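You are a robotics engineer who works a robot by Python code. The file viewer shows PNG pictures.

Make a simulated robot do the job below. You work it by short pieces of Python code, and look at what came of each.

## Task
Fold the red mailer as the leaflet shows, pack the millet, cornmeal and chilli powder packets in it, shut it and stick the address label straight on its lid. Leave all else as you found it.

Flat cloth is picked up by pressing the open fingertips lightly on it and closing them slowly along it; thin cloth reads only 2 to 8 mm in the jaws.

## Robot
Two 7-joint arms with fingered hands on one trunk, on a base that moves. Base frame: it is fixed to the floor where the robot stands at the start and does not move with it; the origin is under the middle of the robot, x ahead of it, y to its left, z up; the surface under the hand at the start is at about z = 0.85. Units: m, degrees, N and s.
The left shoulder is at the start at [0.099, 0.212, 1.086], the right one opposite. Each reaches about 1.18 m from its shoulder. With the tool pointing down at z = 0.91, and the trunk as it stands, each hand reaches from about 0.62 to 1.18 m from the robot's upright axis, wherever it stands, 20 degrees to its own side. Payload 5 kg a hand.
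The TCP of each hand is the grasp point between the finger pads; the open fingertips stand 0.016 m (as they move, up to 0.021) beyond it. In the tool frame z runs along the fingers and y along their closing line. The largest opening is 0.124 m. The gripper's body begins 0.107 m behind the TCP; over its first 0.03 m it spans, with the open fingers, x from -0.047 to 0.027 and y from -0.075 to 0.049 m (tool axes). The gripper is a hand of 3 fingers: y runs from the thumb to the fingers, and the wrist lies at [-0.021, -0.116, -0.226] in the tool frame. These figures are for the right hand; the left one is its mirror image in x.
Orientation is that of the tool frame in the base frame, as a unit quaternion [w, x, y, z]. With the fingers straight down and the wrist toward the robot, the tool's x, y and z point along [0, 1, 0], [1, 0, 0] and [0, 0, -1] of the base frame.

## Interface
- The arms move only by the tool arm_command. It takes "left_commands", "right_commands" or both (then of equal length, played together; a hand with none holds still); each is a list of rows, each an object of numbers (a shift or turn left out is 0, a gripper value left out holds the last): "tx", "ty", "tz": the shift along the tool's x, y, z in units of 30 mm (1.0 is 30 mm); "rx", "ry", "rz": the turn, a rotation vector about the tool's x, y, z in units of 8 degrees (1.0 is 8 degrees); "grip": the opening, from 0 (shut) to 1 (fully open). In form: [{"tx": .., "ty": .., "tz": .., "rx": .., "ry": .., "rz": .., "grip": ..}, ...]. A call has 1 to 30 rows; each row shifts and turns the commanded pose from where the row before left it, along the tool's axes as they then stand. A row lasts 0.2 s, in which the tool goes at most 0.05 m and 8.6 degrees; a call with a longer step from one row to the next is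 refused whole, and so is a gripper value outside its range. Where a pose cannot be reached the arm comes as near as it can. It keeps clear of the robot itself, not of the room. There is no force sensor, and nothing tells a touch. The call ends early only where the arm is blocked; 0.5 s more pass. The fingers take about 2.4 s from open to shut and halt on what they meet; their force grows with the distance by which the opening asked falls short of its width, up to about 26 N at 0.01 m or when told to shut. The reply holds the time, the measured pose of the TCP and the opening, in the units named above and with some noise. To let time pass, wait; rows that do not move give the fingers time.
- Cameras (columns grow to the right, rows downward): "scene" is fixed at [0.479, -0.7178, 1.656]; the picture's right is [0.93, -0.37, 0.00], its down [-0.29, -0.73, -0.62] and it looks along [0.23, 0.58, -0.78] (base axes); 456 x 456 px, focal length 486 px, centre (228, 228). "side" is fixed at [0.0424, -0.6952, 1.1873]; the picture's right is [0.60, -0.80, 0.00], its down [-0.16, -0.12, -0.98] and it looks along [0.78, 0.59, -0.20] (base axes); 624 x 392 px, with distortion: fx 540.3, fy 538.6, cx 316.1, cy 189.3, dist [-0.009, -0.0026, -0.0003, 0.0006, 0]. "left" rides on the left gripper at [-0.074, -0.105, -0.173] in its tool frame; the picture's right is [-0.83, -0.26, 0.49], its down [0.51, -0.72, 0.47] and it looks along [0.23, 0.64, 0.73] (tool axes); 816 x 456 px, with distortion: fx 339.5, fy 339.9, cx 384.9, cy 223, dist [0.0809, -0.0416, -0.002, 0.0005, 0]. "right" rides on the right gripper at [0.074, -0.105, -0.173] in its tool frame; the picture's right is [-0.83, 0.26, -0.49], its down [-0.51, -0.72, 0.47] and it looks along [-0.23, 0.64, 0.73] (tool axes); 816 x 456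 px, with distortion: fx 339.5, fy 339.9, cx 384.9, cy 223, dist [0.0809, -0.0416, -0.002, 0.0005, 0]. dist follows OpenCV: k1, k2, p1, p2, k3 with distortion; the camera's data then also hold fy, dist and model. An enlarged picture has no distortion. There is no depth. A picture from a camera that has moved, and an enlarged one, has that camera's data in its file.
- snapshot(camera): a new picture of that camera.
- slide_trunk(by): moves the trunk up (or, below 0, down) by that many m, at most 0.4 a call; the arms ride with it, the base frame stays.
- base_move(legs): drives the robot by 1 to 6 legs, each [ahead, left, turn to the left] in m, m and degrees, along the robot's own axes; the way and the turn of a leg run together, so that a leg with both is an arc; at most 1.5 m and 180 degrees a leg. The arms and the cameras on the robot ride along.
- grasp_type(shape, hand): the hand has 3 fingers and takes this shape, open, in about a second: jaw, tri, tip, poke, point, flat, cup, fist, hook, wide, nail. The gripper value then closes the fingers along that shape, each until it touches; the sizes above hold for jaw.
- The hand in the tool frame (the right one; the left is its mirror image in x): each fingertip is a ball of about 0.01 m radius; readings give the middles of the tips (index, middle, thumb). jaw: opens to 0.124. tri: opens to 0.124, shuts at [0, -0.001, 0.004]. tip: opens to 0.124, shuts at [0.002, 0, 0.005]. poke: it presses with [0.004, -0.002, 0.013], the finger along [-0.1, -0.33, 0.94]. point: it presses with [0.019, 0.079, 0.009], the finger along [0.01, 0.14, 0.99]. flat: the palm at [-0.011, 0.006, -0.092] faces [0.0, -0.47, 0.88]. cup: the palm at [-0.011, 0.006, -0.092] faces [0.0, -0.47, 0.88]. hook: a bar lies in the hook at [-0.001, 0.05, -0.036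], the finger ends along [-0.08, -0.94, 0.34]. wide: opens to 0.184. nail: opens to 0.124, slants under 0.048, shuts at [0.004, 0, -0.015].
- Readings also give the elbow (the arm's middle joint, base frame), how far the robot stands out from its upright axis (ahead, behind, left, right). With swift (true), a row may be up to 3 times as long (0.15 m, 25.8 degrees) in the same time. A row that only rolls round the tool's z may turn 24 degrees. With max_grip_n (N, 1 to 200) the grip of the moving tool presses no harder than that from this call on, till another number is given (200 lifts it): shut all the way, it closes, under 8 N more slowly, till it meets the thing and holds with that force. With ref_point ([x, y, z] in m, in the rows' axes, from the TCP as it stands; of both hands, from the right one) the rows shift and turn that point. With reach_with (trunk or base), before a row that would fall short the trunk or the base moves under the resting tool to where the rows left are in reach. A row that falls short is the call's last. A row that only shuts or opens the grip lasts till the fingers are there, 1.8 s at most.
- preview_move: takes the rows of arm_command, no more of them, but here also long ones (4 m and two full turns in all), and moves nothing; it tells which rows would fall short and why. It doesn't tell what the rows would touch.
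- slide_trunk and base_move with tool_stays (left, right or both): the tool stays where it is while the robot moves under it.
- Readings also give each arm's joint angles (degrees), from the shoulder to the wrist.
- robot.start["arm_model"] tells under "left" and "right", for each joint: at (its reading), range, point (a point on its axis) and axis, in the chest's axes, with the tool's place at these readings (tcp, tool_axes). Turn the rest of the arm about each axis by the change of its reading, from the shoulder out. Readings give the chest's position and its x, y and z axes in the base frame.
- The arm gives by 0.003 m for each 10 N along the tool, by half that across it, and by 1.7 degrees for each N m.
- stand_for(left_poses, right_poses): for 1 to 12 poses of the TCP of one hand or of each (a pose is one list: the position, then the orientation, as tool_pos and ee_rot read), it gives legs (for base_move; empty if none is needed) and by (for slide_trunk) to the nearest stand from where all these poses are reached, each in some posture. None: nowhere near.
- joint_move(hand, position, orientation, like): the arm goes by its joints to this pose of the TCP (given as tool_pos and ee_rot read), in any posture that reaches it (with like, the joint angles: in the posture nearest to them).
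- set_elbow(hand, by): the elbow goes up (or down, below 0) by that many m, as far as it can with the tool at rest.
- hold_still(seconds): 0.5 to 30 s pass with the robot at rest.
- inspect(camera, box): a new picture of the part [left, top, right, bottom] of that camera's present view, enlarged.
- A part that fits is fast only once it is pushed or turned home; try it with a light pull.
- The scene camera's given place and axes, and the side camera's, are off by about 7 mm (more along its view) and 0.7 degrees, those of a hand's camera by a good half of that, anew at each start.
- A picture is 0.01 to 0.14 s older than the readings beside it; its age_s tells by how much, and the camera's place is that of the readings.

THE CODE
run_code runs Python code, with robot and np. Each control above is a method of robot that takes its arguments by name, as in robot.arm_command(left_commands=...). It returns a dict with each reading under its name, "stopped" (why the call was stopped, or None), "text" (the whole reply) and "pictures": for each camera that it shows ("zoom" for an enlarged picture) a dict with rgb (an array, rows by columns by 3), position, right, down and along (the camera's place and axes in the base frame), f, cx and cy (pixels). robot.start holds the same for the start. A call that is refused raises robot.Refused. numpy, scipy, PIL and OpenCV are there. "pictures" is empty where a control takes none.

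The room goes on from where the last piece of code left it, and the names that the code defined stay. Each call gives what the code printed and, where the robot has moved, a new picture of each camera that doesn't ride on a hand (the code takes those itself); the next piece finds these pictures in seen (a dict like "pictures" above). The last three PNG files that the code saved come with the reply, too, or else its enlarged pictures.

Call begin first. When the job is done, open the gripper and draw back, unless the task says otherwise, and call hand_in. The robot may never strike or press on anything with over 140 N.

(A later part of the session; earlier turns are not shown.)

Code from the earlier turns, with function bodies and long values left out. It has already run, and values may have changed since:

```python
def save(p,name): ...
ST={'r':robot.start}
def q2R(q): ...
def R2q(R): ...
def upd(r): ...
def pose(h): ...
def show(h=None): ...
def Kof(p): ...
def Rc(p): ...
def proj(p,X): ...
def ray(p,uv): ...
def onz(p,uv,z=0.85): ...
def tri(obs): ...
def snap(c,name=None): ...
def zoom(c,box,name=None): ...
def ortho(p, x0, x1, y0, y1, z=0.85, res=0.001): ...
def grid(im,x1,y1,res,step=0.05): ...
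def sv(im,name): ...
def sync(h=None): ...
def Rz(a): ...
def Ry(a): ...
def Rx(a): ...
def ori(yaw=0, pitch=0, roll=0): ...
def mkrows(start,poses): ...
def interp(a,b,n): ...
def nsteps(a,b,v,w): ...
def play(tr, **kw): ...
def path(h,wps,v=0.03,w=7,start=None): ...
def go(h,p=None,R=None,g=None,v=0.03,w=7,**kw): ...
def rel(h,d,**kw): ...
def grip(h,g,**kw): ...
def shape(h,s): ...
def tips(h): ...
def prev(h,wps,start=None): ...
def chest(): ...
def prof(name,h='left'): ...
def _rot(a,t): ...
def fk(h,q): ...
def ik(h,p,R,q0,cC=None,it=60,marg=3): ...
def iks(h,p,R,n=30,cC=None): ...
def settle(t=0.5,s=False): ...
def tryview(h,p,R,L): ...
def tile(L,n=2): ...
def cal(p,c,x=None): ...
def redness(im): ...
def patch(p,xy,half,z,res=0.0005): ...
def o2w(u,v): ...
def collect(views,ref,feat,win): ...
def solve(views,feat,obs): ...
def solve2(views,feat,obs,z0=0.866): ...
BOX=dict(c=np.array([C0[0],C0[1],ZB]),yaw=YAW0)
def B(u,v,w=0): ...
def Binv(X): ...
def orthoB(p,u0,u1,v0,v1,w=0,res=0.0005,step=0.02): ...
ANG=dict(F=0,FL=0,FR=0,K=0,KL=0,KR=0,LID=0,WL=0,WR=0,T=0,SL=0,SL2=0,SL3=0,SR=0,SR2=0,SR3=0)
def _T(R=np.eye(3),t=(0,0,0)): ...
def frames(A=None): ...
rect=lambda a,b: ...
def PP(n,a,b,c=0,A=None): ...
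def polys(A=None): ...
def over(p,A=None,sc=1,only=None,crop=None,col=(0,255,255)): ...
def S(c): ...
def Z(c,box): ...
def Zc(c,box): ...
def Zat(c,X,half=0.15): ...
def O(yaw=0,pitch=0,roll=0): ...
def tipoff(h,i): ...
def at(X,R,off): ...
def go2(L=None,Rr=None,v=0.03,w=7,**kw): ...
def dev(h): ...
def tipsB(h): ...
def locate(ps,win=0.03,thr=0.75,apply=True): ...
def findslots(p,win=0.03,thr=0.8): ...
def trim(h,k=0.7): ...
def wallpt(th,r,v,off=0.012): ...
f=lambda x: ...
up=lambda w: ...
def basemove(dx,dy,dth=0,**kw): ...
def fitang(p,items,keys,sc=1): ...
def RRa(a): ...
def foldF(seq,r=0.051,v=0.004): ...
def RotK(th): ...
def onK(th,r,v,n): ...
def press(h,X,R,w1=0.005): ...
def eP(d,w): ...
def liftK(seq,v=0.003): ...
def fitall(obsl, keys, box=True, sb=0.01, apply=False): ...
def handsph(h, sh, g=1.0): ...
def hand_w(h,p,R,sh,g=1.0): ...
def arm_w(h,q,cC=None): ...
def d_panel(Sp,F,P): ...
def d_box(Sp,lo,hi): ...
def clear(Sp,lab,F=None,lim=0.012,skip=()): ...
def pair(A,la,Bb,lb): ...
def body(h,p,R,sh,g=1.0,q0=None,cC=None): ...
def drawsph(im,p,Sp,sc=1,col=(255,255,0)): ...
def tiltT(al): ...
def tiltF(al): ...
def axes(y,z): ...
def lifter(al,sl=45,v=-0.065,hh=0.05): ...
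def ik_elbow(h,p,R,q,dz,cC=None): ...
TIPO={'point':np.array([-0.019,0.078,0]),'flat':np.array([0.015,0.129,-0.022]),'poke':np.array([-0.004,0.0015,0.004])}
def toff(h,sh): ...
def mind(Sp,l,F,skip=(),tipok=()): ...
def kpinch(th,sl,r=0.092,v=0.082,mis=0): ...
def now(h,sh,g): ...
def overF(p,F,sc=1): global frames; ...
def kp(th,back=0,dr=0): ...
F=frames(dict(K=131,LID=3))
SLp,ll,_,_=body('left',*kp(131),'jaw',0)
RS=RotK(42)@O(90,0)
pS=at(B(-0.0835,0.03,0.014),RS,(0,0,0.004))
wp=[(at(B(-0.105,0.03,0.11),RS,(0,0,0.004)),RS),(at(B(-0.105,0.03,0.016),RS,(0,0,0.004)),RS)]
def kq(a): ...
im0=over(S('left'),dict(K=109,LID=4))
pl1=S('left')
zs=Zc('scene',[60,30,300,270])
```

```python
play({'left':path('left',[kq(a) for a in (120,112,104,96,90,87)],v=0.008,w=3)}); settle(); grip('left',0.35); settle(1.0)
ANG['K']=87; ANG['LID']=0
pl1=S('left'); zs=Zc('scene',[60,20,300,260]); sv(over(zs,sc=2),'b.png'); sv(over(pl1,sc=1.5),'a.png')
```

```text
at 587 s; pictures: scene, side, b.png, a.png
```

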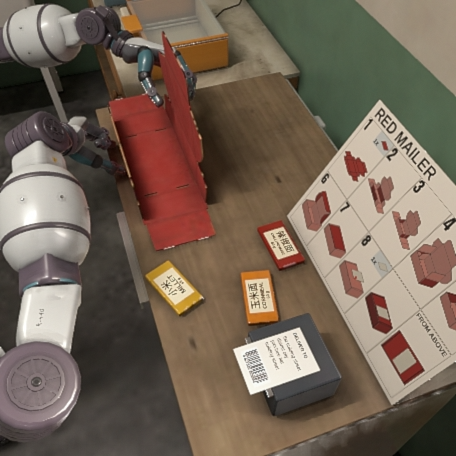

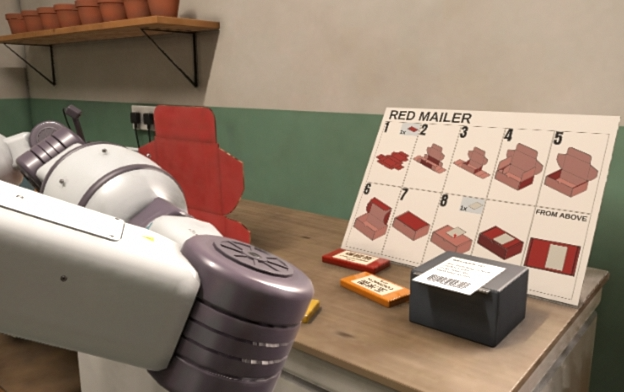

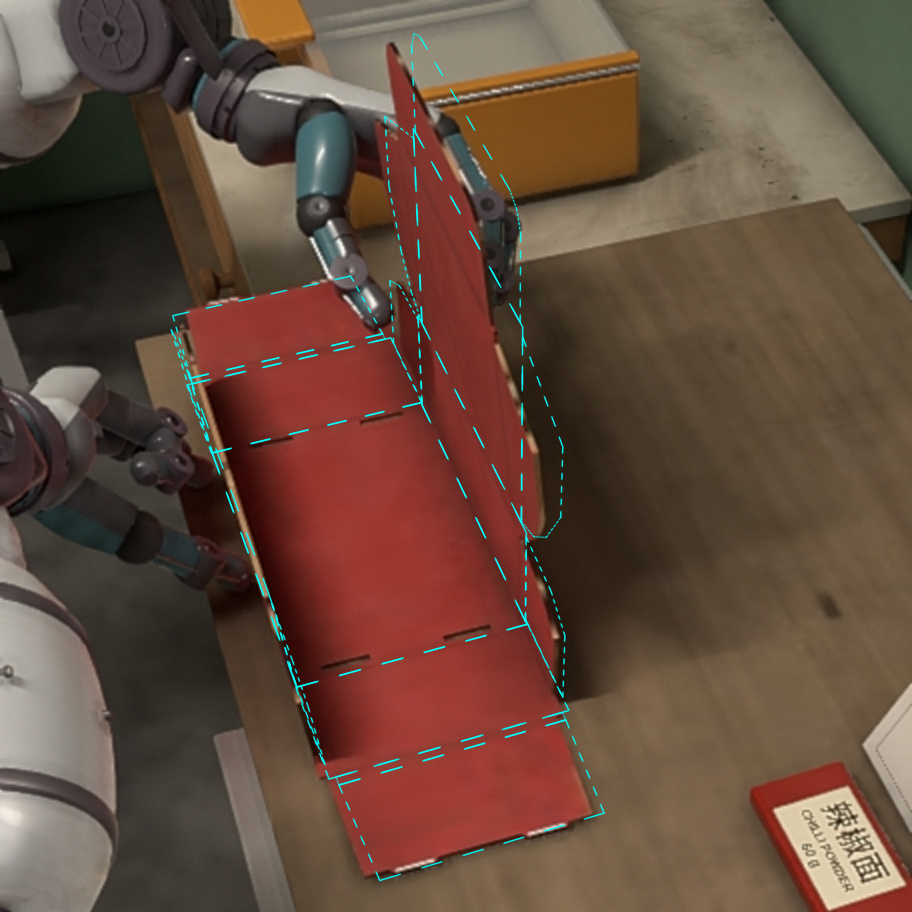

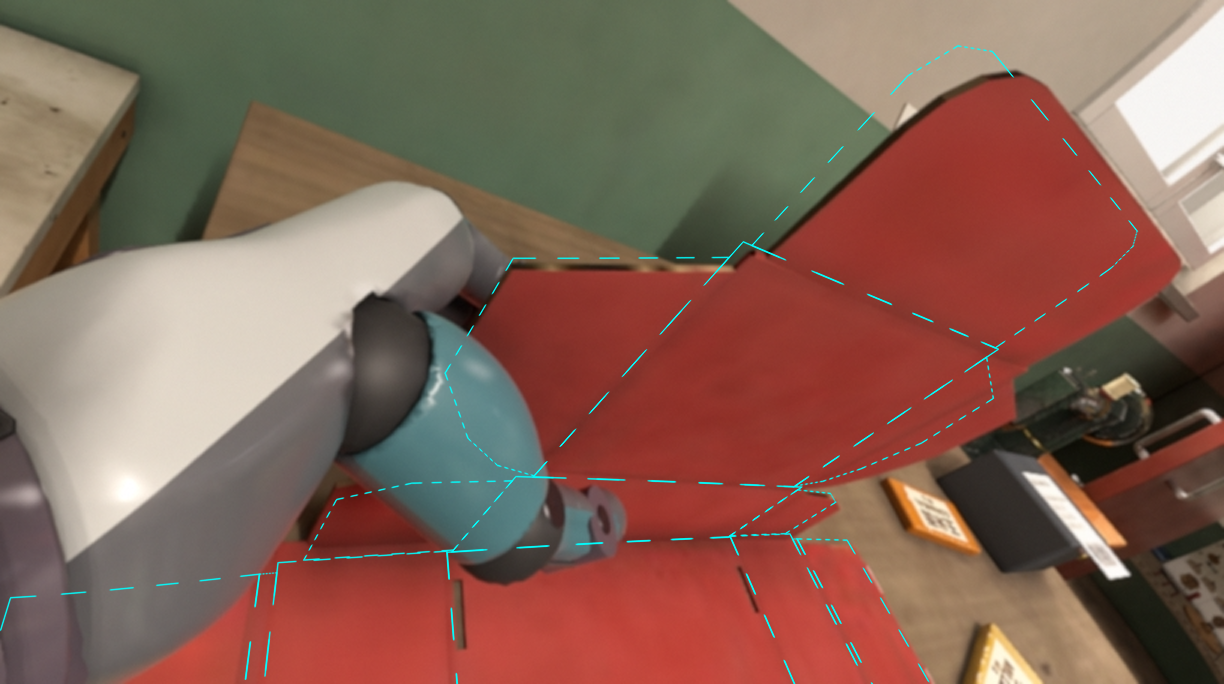

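```python
go('left',*kp(87,0.12),v=0.015); play({'left':path('left',[(B(0.0,0.27,0.2),O(-65,5))])})
rel('right',[-0.03,0,0.02],v=0.01); play({'right':path('right',[(B(-0.13,-0.08,0.15),O(70,10)),(B(-0.05,-0.25,0.17),O(60,5))])}); settle()
pl_,pr_=S('left'),S('right'); zs=Zc('scene',[60,20,300,260]); locate([pl_,pr_,zs],0.012)
ANG['K']=88;ANG['LID']=3.5
sv(over(pl_,sc=1.5),'a.png'); sv(over(pr_,sc=1.5),'b.png'); sv(over(zs,sc=2),'c.png')
```

```text
dev left [ 2.6 -0.5 -1.8] mm 0.5 deg
  dev left [ 2.6 -0.6 -2.5] mm 0.1 deg
[(0, [0.004, -0.0005], 0.85), (0, [0.0045, 0.003], 0.78), (2, [-0.0015, 0.0015], 0.88), (2, [-0.0005, 0.0], 0.87)]
shift [ 0.0016  0.0018 -1.4809] res 0.0022
{'c': array([0.6403, 0.115 , 0.8659]), 'yaw': np.float64(-2.391892052723099)}
at 598 s; pictures: scene, side, a.png, b.png, c.png
```

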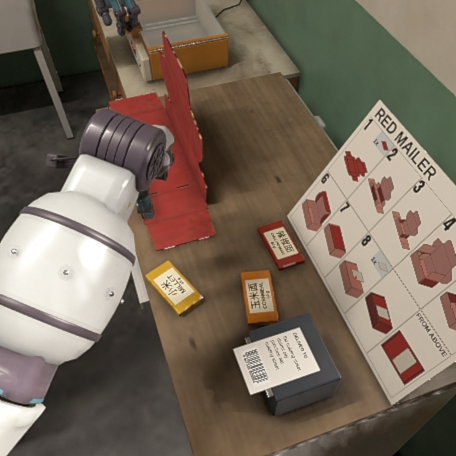

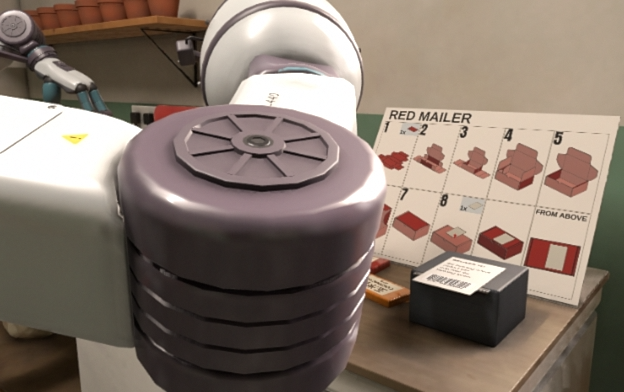

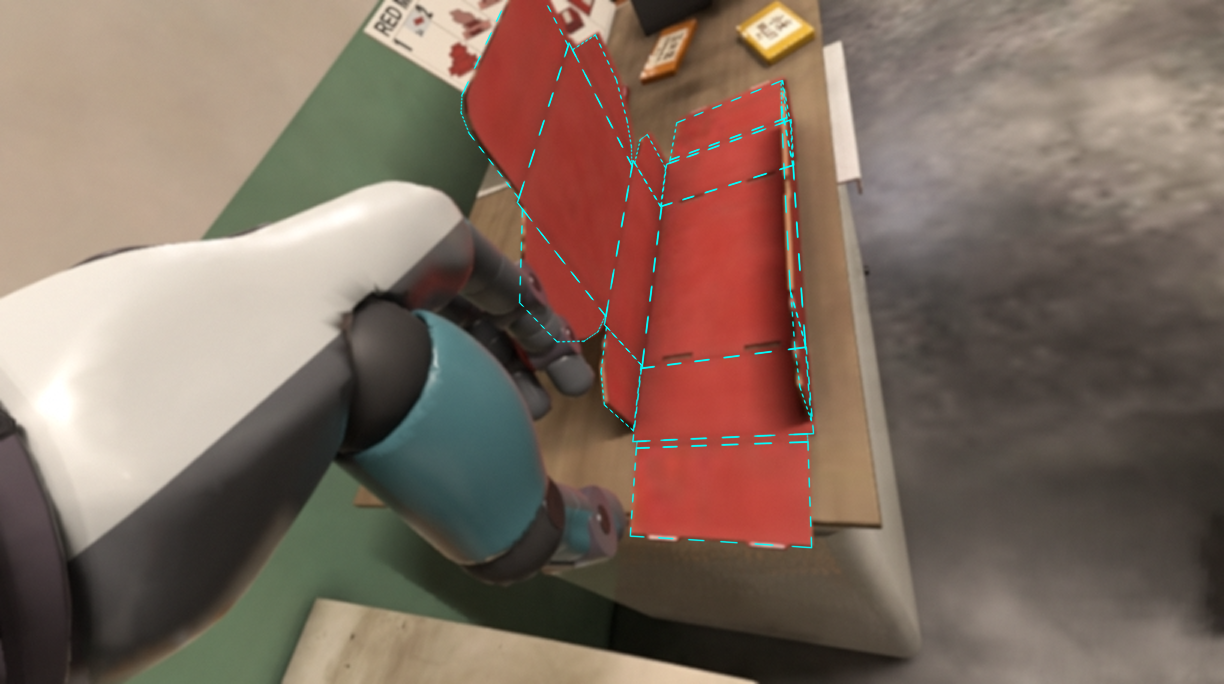

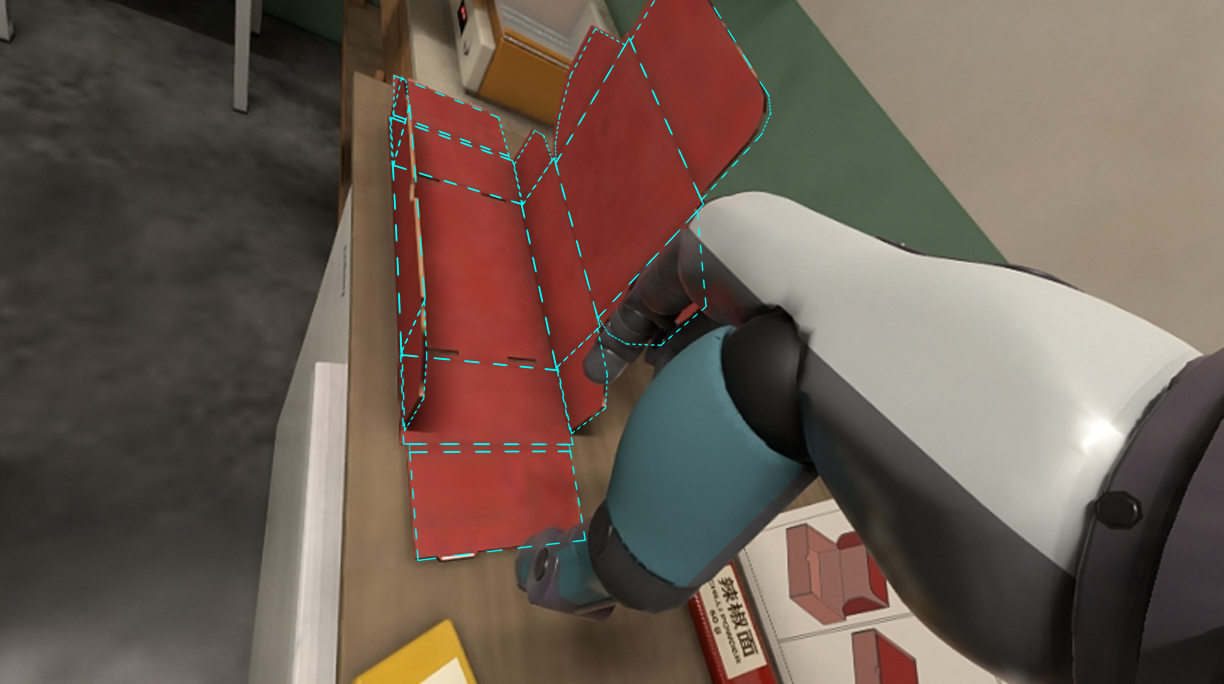

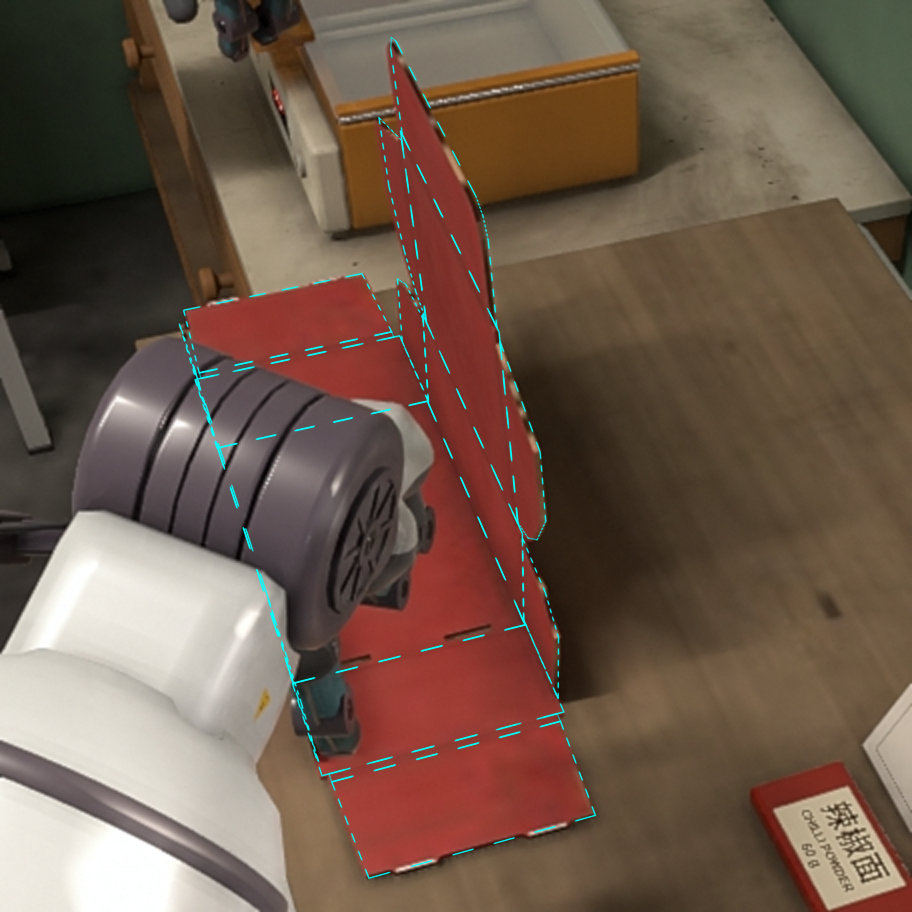

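```python
def earpose(name,phi,R,r=0.048,hh=0.032,off=0.0125):
    h='left' if name[1]=='L' else 'right'; b=hh*(1 if name in('FL','KR') else -1)
    X=PP(name,r,b,-off,{name:phi}); return at(X,R,toff(h,'point')),R
SH,lh,qh,okh=body('right',B(-0.022,-0.03,0.013),O(86,1),'jaw',0.55)
print(clear(SH,lh,None,0.03))
for name,yaw,pit,extra in [('KL',-88,25,{}),('KL',-80,25,{}),('FL',-75,25,{'KL':90}),('FL',-90,25,{'KL':90})]:
    print(name,yaw,pit); q=None
    for phi in [-10,20,60,90,131]:
        F=frames({**extra,name:max(phi,0)}); Sp,l,q,ok=body('left',*earpose(name,phi,O(yaw,pit)),'point',1,q)
        m=np.array([x not in('ixT','ix2') for x in l])
        print('  ',phi,ok,q.round(0),clear(Sp[m],[x for x,t in zip(l,m) if t],F,0.015),pair(Sp,l,SH,lh))
```

```text
{'floor': ('thT', 0), 'F': ('th0', 22), 'FR': ('th0', 27), 'WR': ('J6', 24), 'SR': ('thT', 24), 'table': ('thT', 3)}
KL -88 25
   -10 True [ 87.  33. -36.  57. 109. -89. -79.] {'KL': ('ix1', 5)} ('ixT', 'md0', 130)
   20 True [ 84.  36. -35.  63. 110. -88. -77.] {'KL': ('ix1', 1)} ('ixT', 'md0', 120)
   60 True [ 80.  39. -34.  72. 111. -85. -73.] {'KL': ('ix1', 8)} ('ixT', 'md0', 94)
   90 True [ 78.  39. -34.  76. 111. -83. -71.] {'KL': ('ix1', 10)} ('ixT', 'md1', 70)
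   131 True [ 79.  37. -35.  77. 109. -81. -69.] {'KL': ('ix1', 8), 'WL': ('md0', 5)} ('ixT', 'md1', 40)
KL -80 25
   -10 True [ 82.  37. -34.  67. 108. -81. -72.] {'KL': ('ix1', 2)} ('ixT', 'md0', 130)
   20 True [ 79.  40. -33.  72. 109. -79. -70.] {'KL': ('ix1', 0)} ('ixT', 'md0', 120)
   60 True [ 75.  42. -32.  80. 109. -77. -67.] {'KL': ('ix1', 7)} ('ixT', 'md0', 94)
   90 True [ 74.  42. -32.  84. 109. -75. -64.] {'KL': ('ix1', 10)} ('ixT', 'md1', 70)
   131 True [ 74.  40. -33.  85. 107. -73. -62.] {'KL': ('ix1', 9)} ('ixT', 'md1', 40)
FL -75 25
   -10 True [ 57.  57. -25. 104. 113. -63. -59.] {'FL': ('ix1', 8)} ('ixT', 'ix0', 124)
   20 True [ 60.  55. -26. 100. 113. -65. -60.] {'FL': ('ix1', 4)} ('ixT', 'md0', 118)
   60 True [ 64.  51. -29.  97. 110. -67. -59.] {'FL': ('ix1', 9)} ('ixT', 'md0', 93)
   90 True [ 66.  49. -30.  96. 108. -66. -58.] {'FL': ('ix1', 10)} ('ixT', 'md1', 69)
   131 True [ 67.  48. -32.  99. 106. -64. -54.] {'FL': ('ix1', 5)} ('ixT', 'md1', 38)
FL -90 25
   -10 True [ 66.  51. -30.  93. 117. -80. -70.] {'FL': ('ix1', 4)} ('ixT', 'ix0', 124)
   20 True [ 69.  48. -31.  89. 116. -82. -71.] {'FL': ('ix1', 1)} ('ixT', 'md0', 118)
   60 True [ 73.  45. -32.  84. 114. -83. -71.] {'FL': ('ix1', 8)} ('ixT', 'md0', 93)
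   90 True [ 75.  43. -34.  84. 113. -82. -70.] {'FL': ('ix1', 10)} ('ixT', 'md1', 69)
   131 True [ 74.  41. -35.  86. 111. -80. -67.] {'FL': ('ix1', 8)} ('ixT', 'md1', 38)
at 598 s; pictures: none, as the robot has not moved
```

```python
shape('right','jaw'); grip('right',0.55); shape('left','point')
SH,lh,qh,okh=body('right',B(-0.008,-0.03,0.013),O(70,1),'jaw',0.55); print(clear(SH,lh,None,0.05))
play({'right':path('right',[(B(-0.015,-0.04,0.12),O(70,1))])}); settle(); trim('right')
press('right',B(-0.008,-0.03,0),O(70,1),0.007)
def earR(name,phi):
    s=-1 if name[1]=='L' else 1
    return O(s*(np.interp(phi,[30,131],[88,76]) if name[0]=='K' else np.interp(phi,[0,131],[75,85])),25)
def ear_go(name,seq,v=0.005,**kw):
    h='left' if name[1]=='L' else 'right'
    play({h:path(h,[earpose(name,a,earR(name,a),**kw) for a in seq],v=v)}); settle(); print(name,seq[-1],tipsB(h)[0],dev(h))
def ear_enter(name):
    h='left' if name[1]=='L' else 'right'; s=1 if h=='left' else -1
    p,R=earpose(name,-10,earR(name,-10)); dv=Rz(BOX['yaw'])@np.array([0,s,0])
    play({h:path(h,[(p+0.07*dv+up(0.09),R),(p+0.05*dv+up(0.01),R)],v=0.025)}); settle(); trim(h); TIPO['point']=tipoff(h,0)*[s,1,1]
    go(h,*earpose(name,-10,R),v=0.01)
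ear_enter('KL'); ims=[]
ear_go('KL',[0,15,30,45,60]); ims.append(over(S('left'),dict(KL=60)))
ear_go('KL',[75,90,105,118,131]); ims.append(over(S('left'),dict(KL=131))); ims.append(over(S('right'),dict(KL=131)))
sv(tile(ims),'a.png')
```

```text
{'floor': ('thT', 0), 'F': ('th0', 21), 'K': ('md0', 30), 'FR': ('th0', 29), 'LID': ('md0', 31), 'T': ('J6', 48), 'WR': ('J6', 42), 'SR': ('thT', 26), 'table': ('thT', 3)}
  dev right [-2.   1.   8.5] mm 0.6 deg
hold right [[-0.0018, 0.0154, 0.0109], [0.0194, 0.0059, 0.0111], [-0.026, -0.0722, 0.0116]] [-1.8  0.9  8.7]
  dev left [ 1.6 -2.  -0.1] mm 0.3 deg
KL 60 [0.0362 0.1392 0.0321] [ 0.8 -0.1 -1. ]
KL 131 [0.0264 0.0825 0.0332] [ 1.1 -0.1 -0.5]
at 622 s; pictures: scene, side, a.png
```

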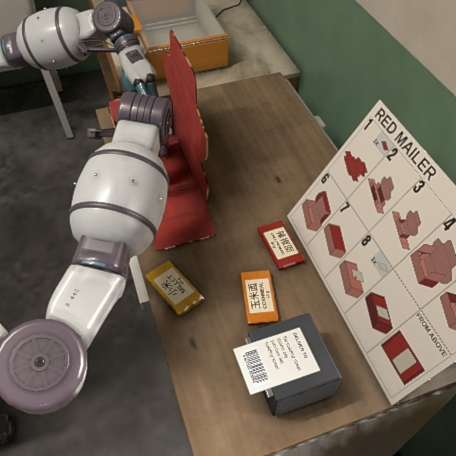

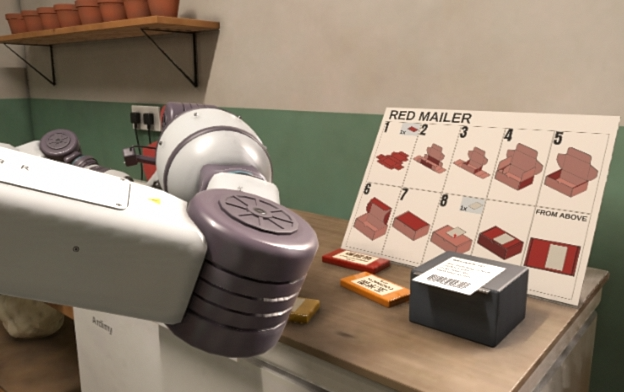

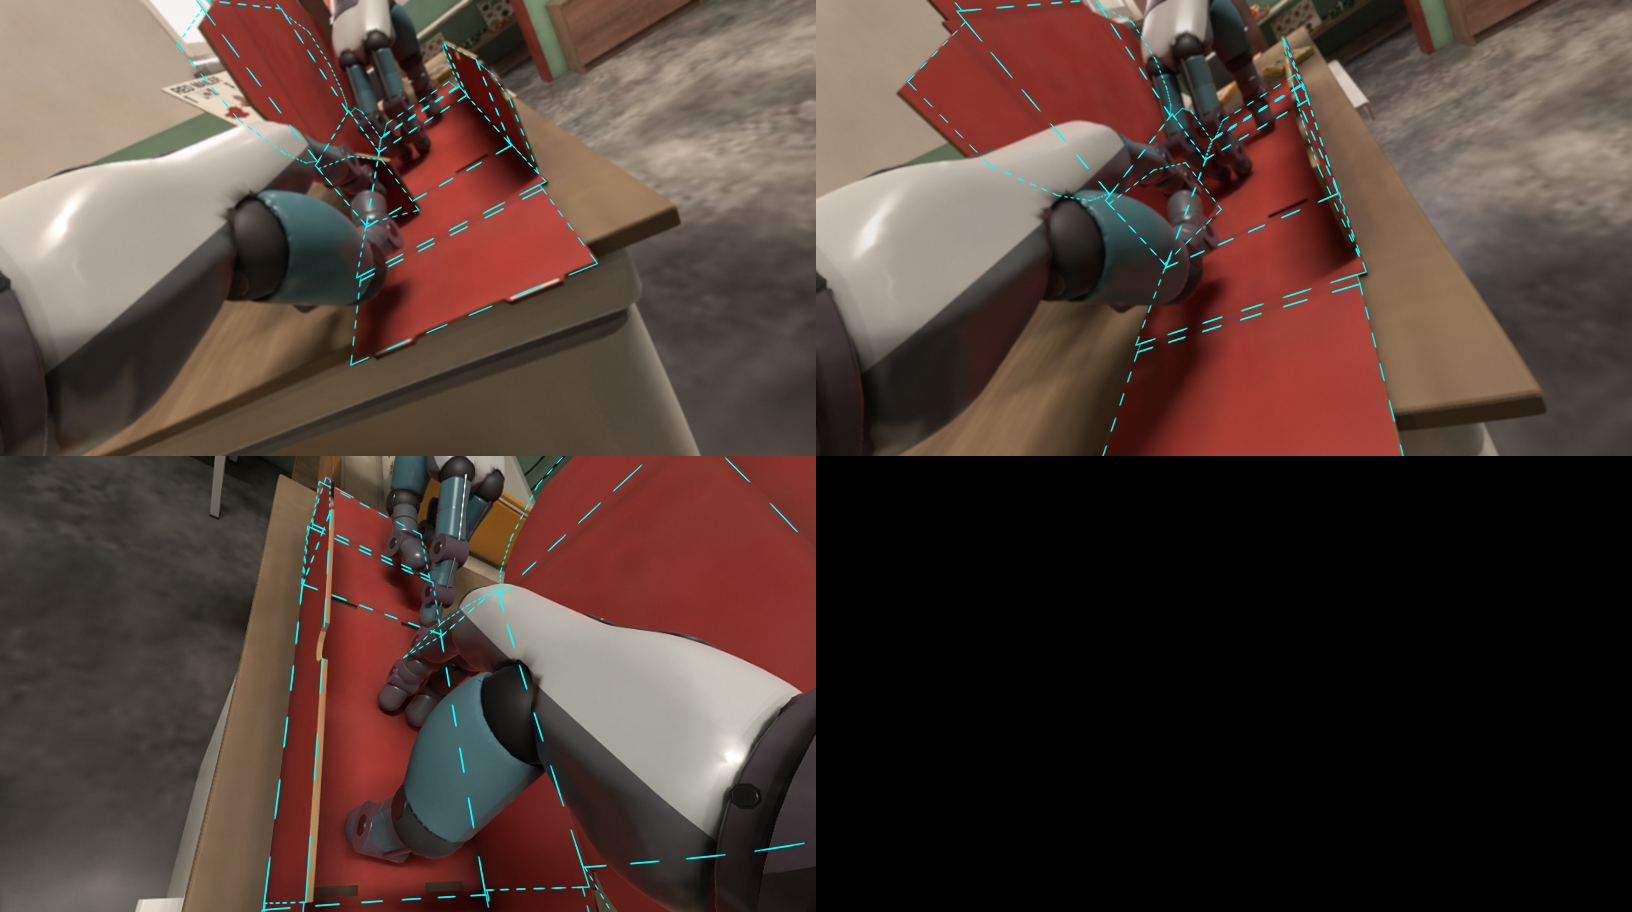

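```python
def ear_leave(name):
    h='left' if name[1]=='L' else 'right'; s=1 if h=='left' else -1
    ear_go(name,[115,100,85,70],v=0.008)
    rel(h,Rz(BOX['yaw'])@np.array([-0.01 if name[0]=='K' else 0.0,s*0.05,0.05]),v=0.015); settle()
ear_leave('KL'); ANG['KL']=90
z1=Zat('left',B(0.03,0.105,0.03),0.11); z2=Zat('right',B(0.03,0.105,0.03),0.11)
sv(over(z1,sc=1.5),'a.png'); sv(over(z2,sc=1.5),'b.png')
```

```text
KL 70 [0.0295 0.1315 0.0313] [-0.1 -0.3 -1.1]
at 626 s; pictures: scene, side, a.png, b.png
```

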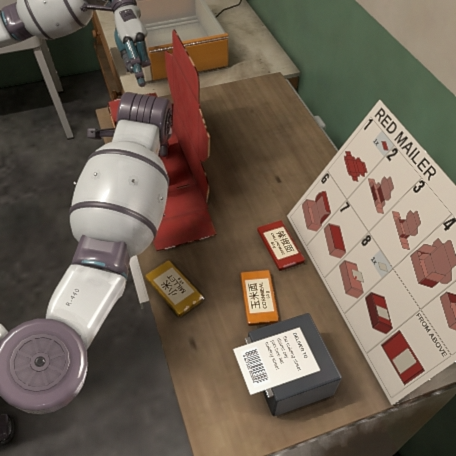

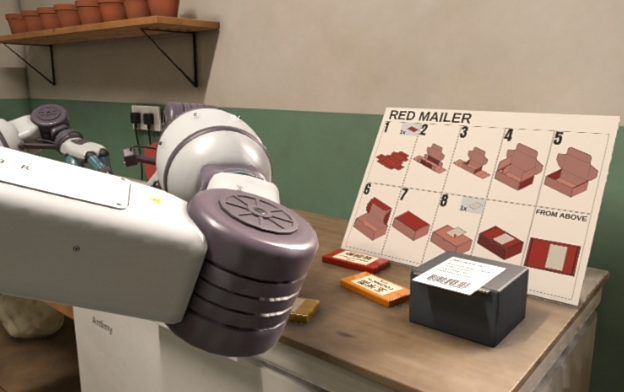

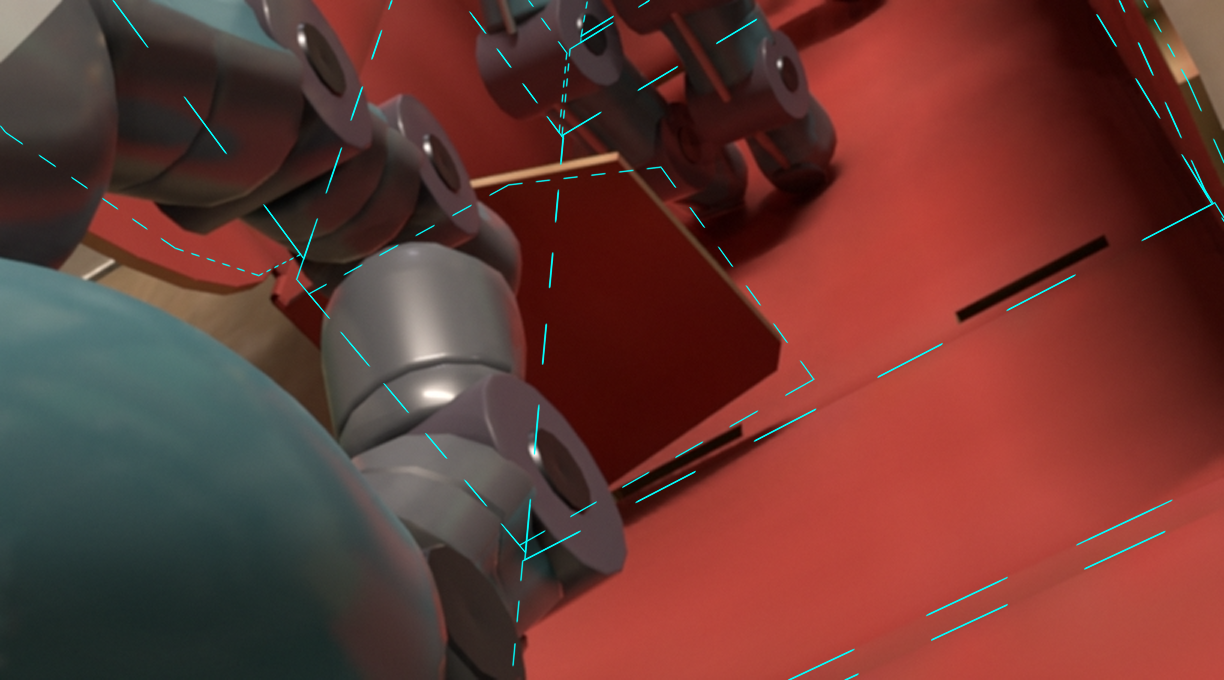

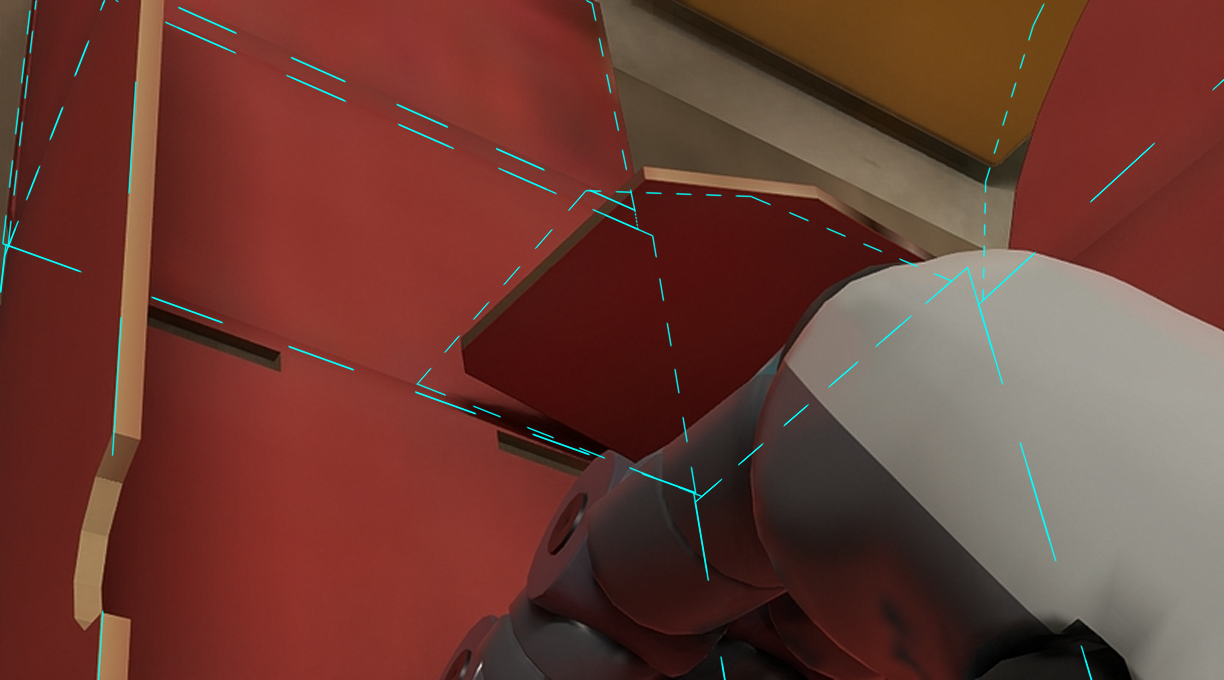

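```python
fitall([(z1,1.5,[('KL',0.0655,-0.052,(617,161),-0.003),('floor',-0.05,0.1015,(1106,241),-0.001),('floor',-0.022,0.1015,(959,317),-0.001)]),(z2,1.5,[('KL',0.0655,-0.052,(645,180)),('KL',0.042,-0.064,(818,199)),('F',0.069,-0.010,(139,438)),('floor',-0.022,0.104,(280,353))])],['K','KL','F'],apply=True)
```

```text
{'K': 81.3, 'KL': 89.6, 'F': 91.9} box [-0.0039 -0.0008 -1.8667] res mm [-1.7 -0.6 -0.4  1.6 -0.2  1.1  0.  -0.4 -2.1  0.7 -0.4  1.1 -1.7  0.2]
at 626 s; pictures: none, as the robot has not moved
```

```python
BOX['c']=BOX['c']-np.array([-0.0039,-0.0008,0]); BOX['yaw']+=1.8667; ANG['F']=88; ANG['K']=83
rel('left',[-0.04,0.02,0.06]); settle(); locate([S('left'),S('right')],0.008)
ear_enter('FL'); ims=[over(S('left'))]
ear_go('FL',[0,15,30,45,60]); ims.append(over(S('left'),dict(FL=60)))
ear_go('FL',[75,90,105,118,131]); ims.append(over(S('right'),dict(FL=131)))
ear_leave('FL'); ANG['FL']=90; ims.append(over(S('right')))
sv(tile(ims),'a.png'); z1=Zat('right',B(-0.0,0.105,0.03),0.12); sv(over(z1,sc=1.5),'b.png')
```

```text
[(1, [0.0, 0.0015], 0.8), (3, [0.0005, 0.0], 0.77)]
shift [0.0002 0.0008 0.1403] res 0.0008
{'c': array([0.6405, 0.1158, 0.8659]), 'yaw': np.float64(-2.251637927288508)}
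  dev left [ 1.  -0.  -2.3] mm 0.2 deg
FL 60 [-0.0352  0.1414  0.0323] [ 0.1  0.6 -1.1]
  dev left [ 0.9  1.6 -2.5] mm 0.3 deg
FL 131 [-0.0239  0.0848  0.0331] [ 1.   1.9 -2.5]
FL 70 [-0.0295  0.1343  0.0323] [ 0.6  0.2 -0.8]
at 644 s; pictures: scene, side, a.png, b.png
```

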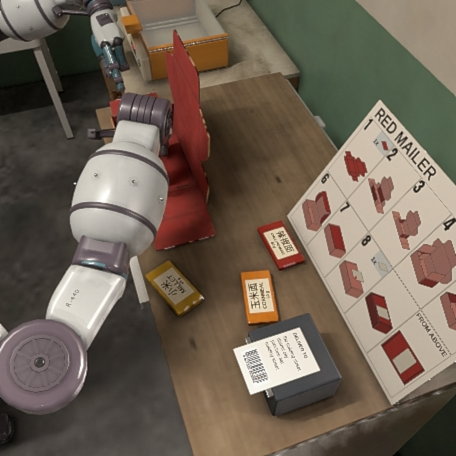

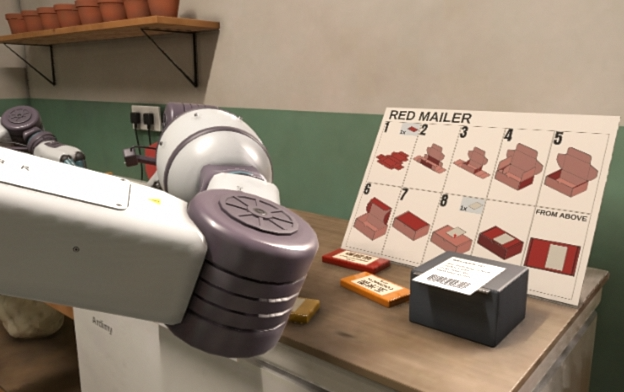

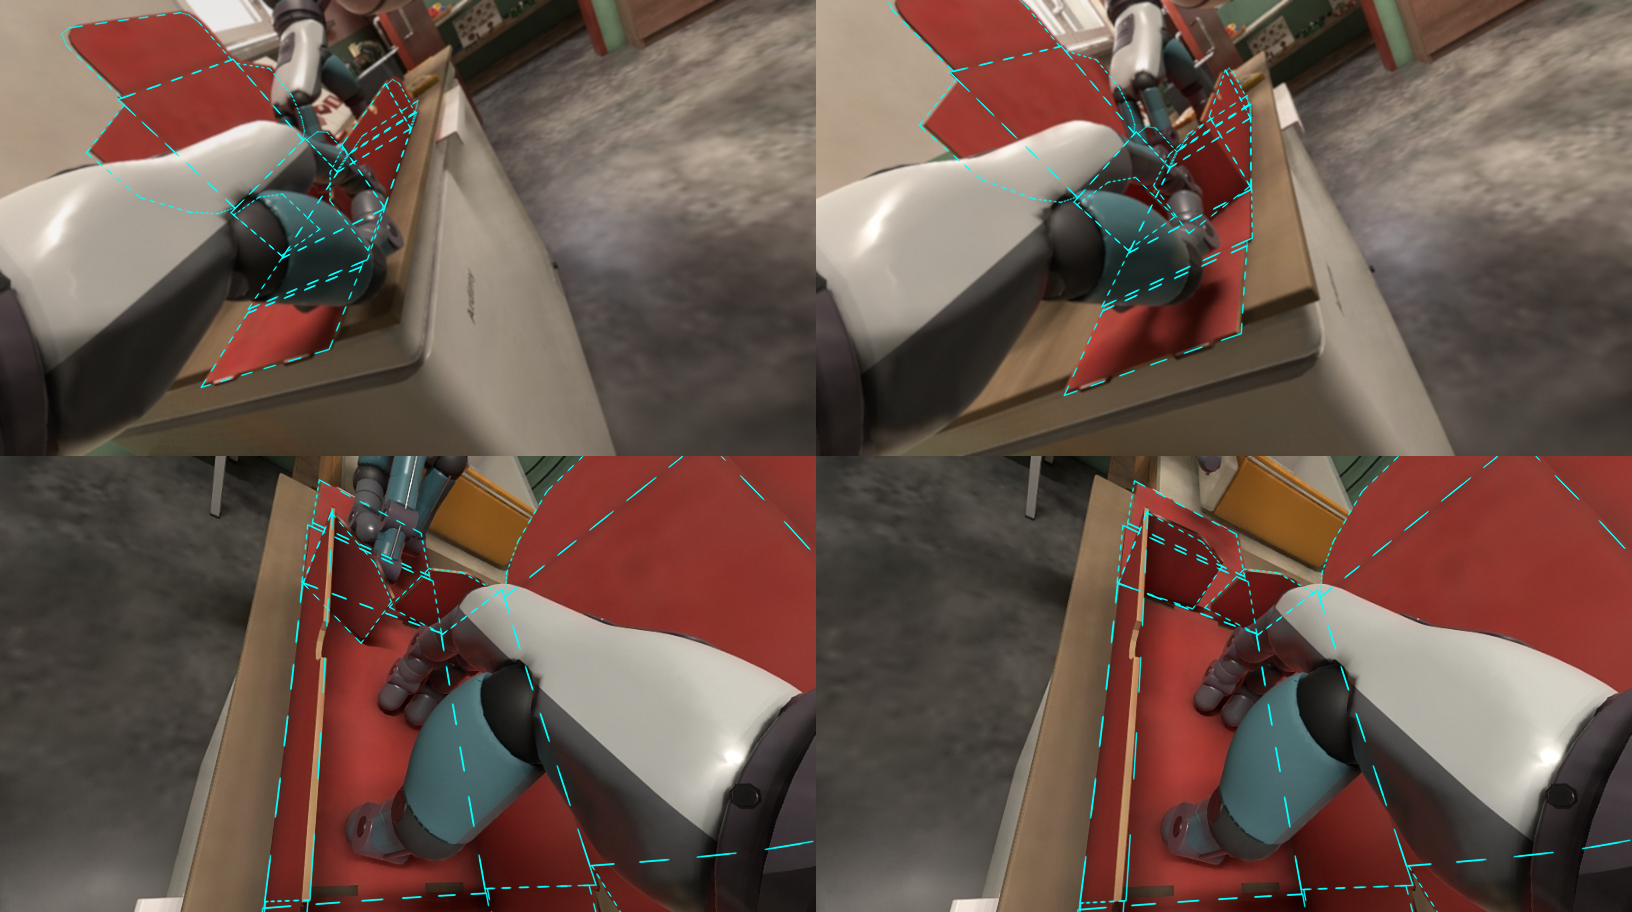

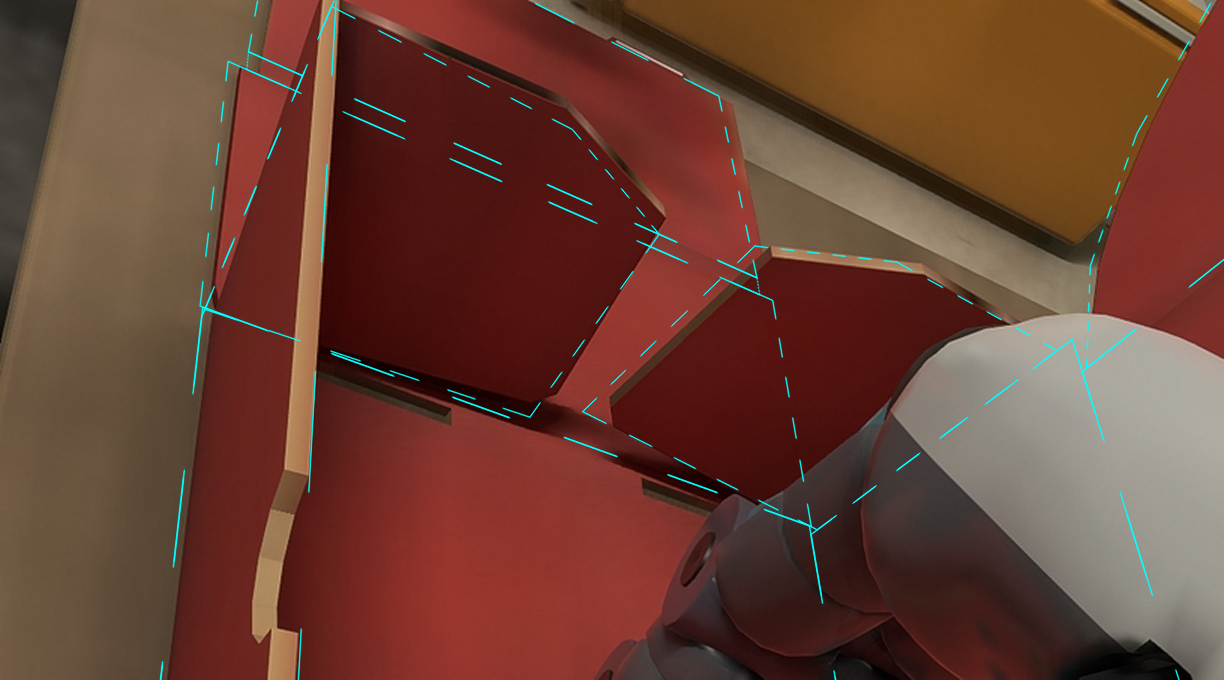

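```python
go('left',*earpose('FL',70,earR('FL',70)),v=0.015); ear_go('FL',[85,100,115,127,137]); ear_leave('FL')
z1=Zat('right',B(-0.0,0.105,0.03),0.12); sv(over(z1,sc=1.5),'b.png')
rel('left',[-0.02,0.03,0.1])
rel('right',[0,0,0.02],v=0.006); rel('right',[-0.01,0,0.10]); go('right',B(-0.06,-0.26,0.16),O(75,15))
shape('right','point'); shape('left','jaw'); grip('left',0.55)
go('left',B(-0.015,0.04,0.12),O(-70,1)); settle(); trim('left'); trim('right')
pl_,pr_=S('left'),S('right'); locate([pl_,pr_],0.008); sv(tile([over(pl_),over(pr_)]),'a.png')
SH,lh,qh,okh=body('left',B(-0.008,0.03,0.013),O(-70,1),'jaw',0.55); print(clear(SH,lh,None,0.03))
for name in ['KR','FR']:
    q=None
    for phi in [-10,60,131]:
        F=frames({name:max(phi,0)}); p,R=earpose(name,phi,earR(name,phi))
        if phi<0: p=p+np.array([0,-0.05,0.01])
        Sp,l,q,ok=body('right',p,R,'point',1,q); print(name,phi,ok,q.round(0),clear(Sp,l,F,0.04,(name,'floor','SR','SR2','SR3','K','F')),pair(Sp,l,SH,lh))
```

```text
dev left [ 2.8  0.9 -0.9] mm 0.6 deg
FL 137 [-0.0269  0.0819  0.0329] [ 0.6  1.7 -0.2]
FL 70 [-0.0283  0.1351  0.0352] [1.1 0.9 0.7]
  dev left [-3.2  0.7 -2.4] mm 0.2 deg
[(2, [-0.003, -0.003], 0.76), (2, [-0.001, -0.0005], 0.78)]
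too few
{'floor': ('thT', 0), 'F': ('th0', 20), 'FL': ('th1', 10), 'SL': ('thT', 26), 'table': ('thT', 3)}
KR -10 True [ 88.  42. -46.  65. 120. -79. -77.] {'table': ('ixT', 34), 'disp': ('bulge', 7)} ('ixT', 'md0', 167)
KR 60 True [ 81.  48. -46.  84. 118. -66. -66.] {'table': ('ixT', 31)} ('ixT', 'md0', 96)
KR 131 True [ 79.  50. -49.  95. 110. -53. -52.] {'WR': ('md0', 27), 'table': ('ixT', 32)} ('ixT', 'md1', 40)
FR -10 True [ 65.  70. -41. 110. 124. -48. -62.] {'table': ('ixT', 36)} ('ixT', 'ix0', 178)
FR 60 True [ 73.  58. -45. 101. 117. -55. -59.] {'table': ('ixT', 28)} ('ixT', 'ix0', 105)
FR 131 True [ 78.  50. -48.  97. 114. -59. -59.] {'table': ('ixT', 28)} ('ixT', 'ix1', 48)
at 668 s; pictures: scene, side, b.png, a.png
```

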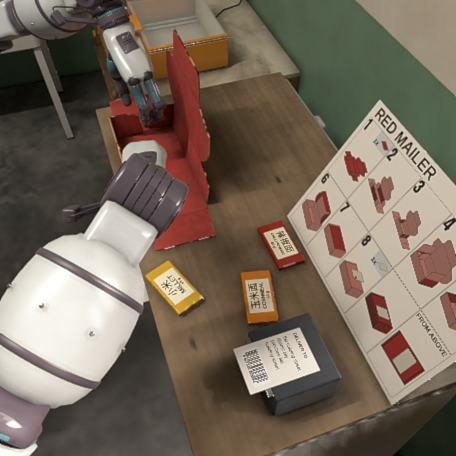

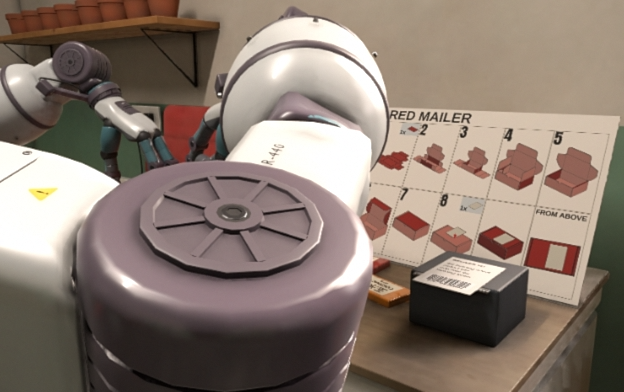

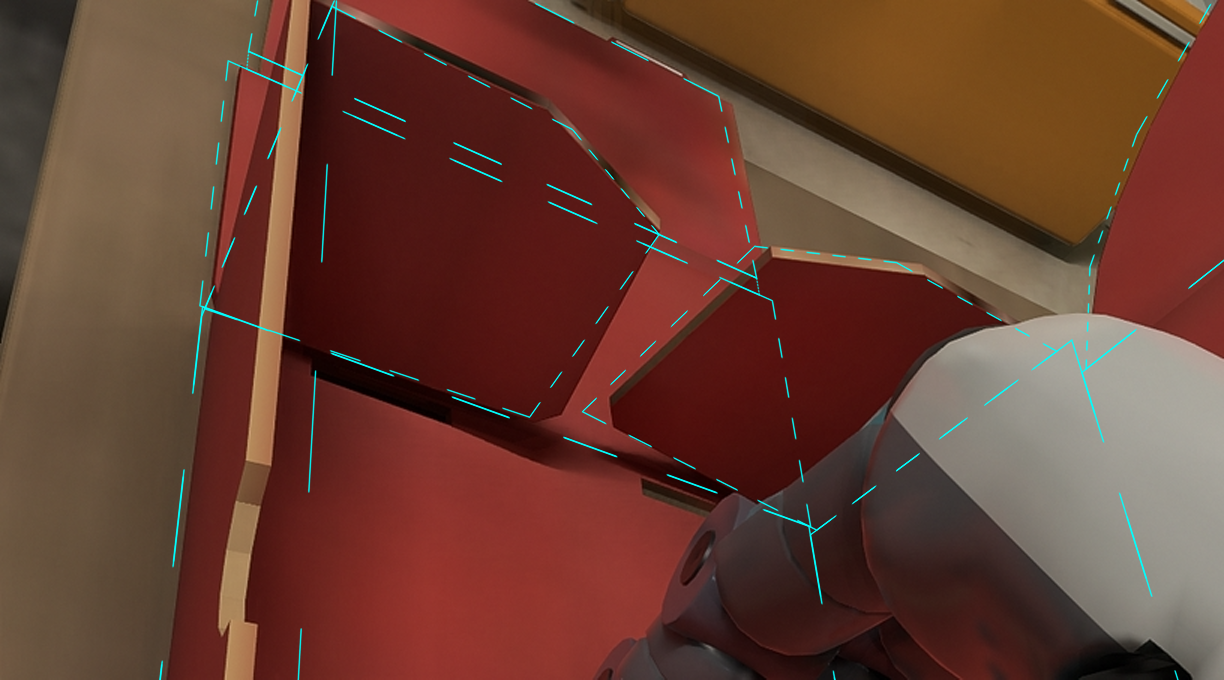

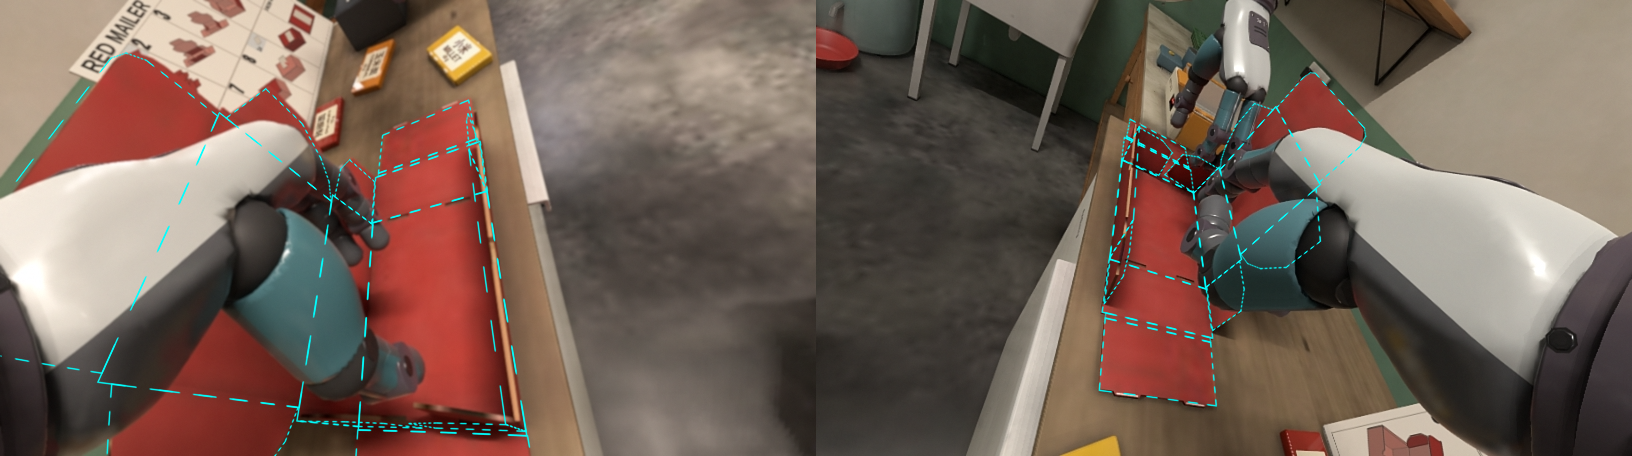

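```python
ANG['F']=82; ANG['FL']=92
def earR(name,phi):
    s=-1 if name[1]=='L' else 1
    return O(s*(np.interp(phi,[30,131],[84,76]) if name[0]=='K' else np.interp(phi,[0,131],[75,85])),np.interp(phi,[20,90],[15,25]))
def ear_enter(name):
    h='left' if name[1]=='L' else 'right'; s=1 if h=='left' else -1
    p,R=earpose(name,-10,earR(name,-10)); dv=Rz(BOX['yaw'])@np.array([0,s,0])
    play({h:path(h,[(p+0.06*dv+up(0.09),R),(p+0.035*dv+up(0.02),R)],v=0.025)}); settle(); trim(h); TIPO['point']=tipoff(h,0)*[s,1,1]
    go(h,*earpose(name,-10,R),v=0.01)
for name in ['KR']:
    q=None
    for phi,d in [(-10,(0,-0.06,0.09)),(-10,(0,-0.035,0.02)),(-10,(0,0,0)),(20,(0,0,0)),(60,(0,0,0)),(131,(0,0,0))]:
        F=frames({name:max(phi,0)}); p,R=earpose(name,phi,earR(name,phi)); p=p+np.array(d)
        Sp,l,q,ok=body('right',p,R,'point',1,q); print(name,phi,ok,q.round(0),clear(Sp,l,F,0.05,('floor','SR','SR2','SR3','K','F','table')))
```

```text
KR -10 True [ 95.  46. -48.  73. 112. -81. -62.] {'WR': ('ixT', 43)}
KR -10 True [ 91.  45. -49.  73. 110. -76. -65.] {'KR': ('ixT', 13), 'WR': ('ix0', 50), 'disp': ('bulge', 46)}
KR -10 True [ 90.  43. -50.  74. 109. -74. -63.] {'KR': ('ix1', 2), 'WR': ('ix0', 32), 'disp': ('bulge', 33)}
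KR 20 True [ 88.  46. -49.  80. 109. -72. -61.] {'KR': ('ix1', -1), 'WR': ('ix1', 34), 'disp': ('bulge', 45)}
KR 60 True [ 82.  49. -46.  87. 112. -65. -60.] {'KR': ('ixT', 1), 'WR': ('ix1', 44)}
KR 131 True [ 78.  49. -47.  95. 108. -54. -52.] {'KR': ('ixT', 1), 'LID': ('ix1', 42), 'WR': ('md0', 27)}
at 668 s; pictures: none, as the robot has not moved
```

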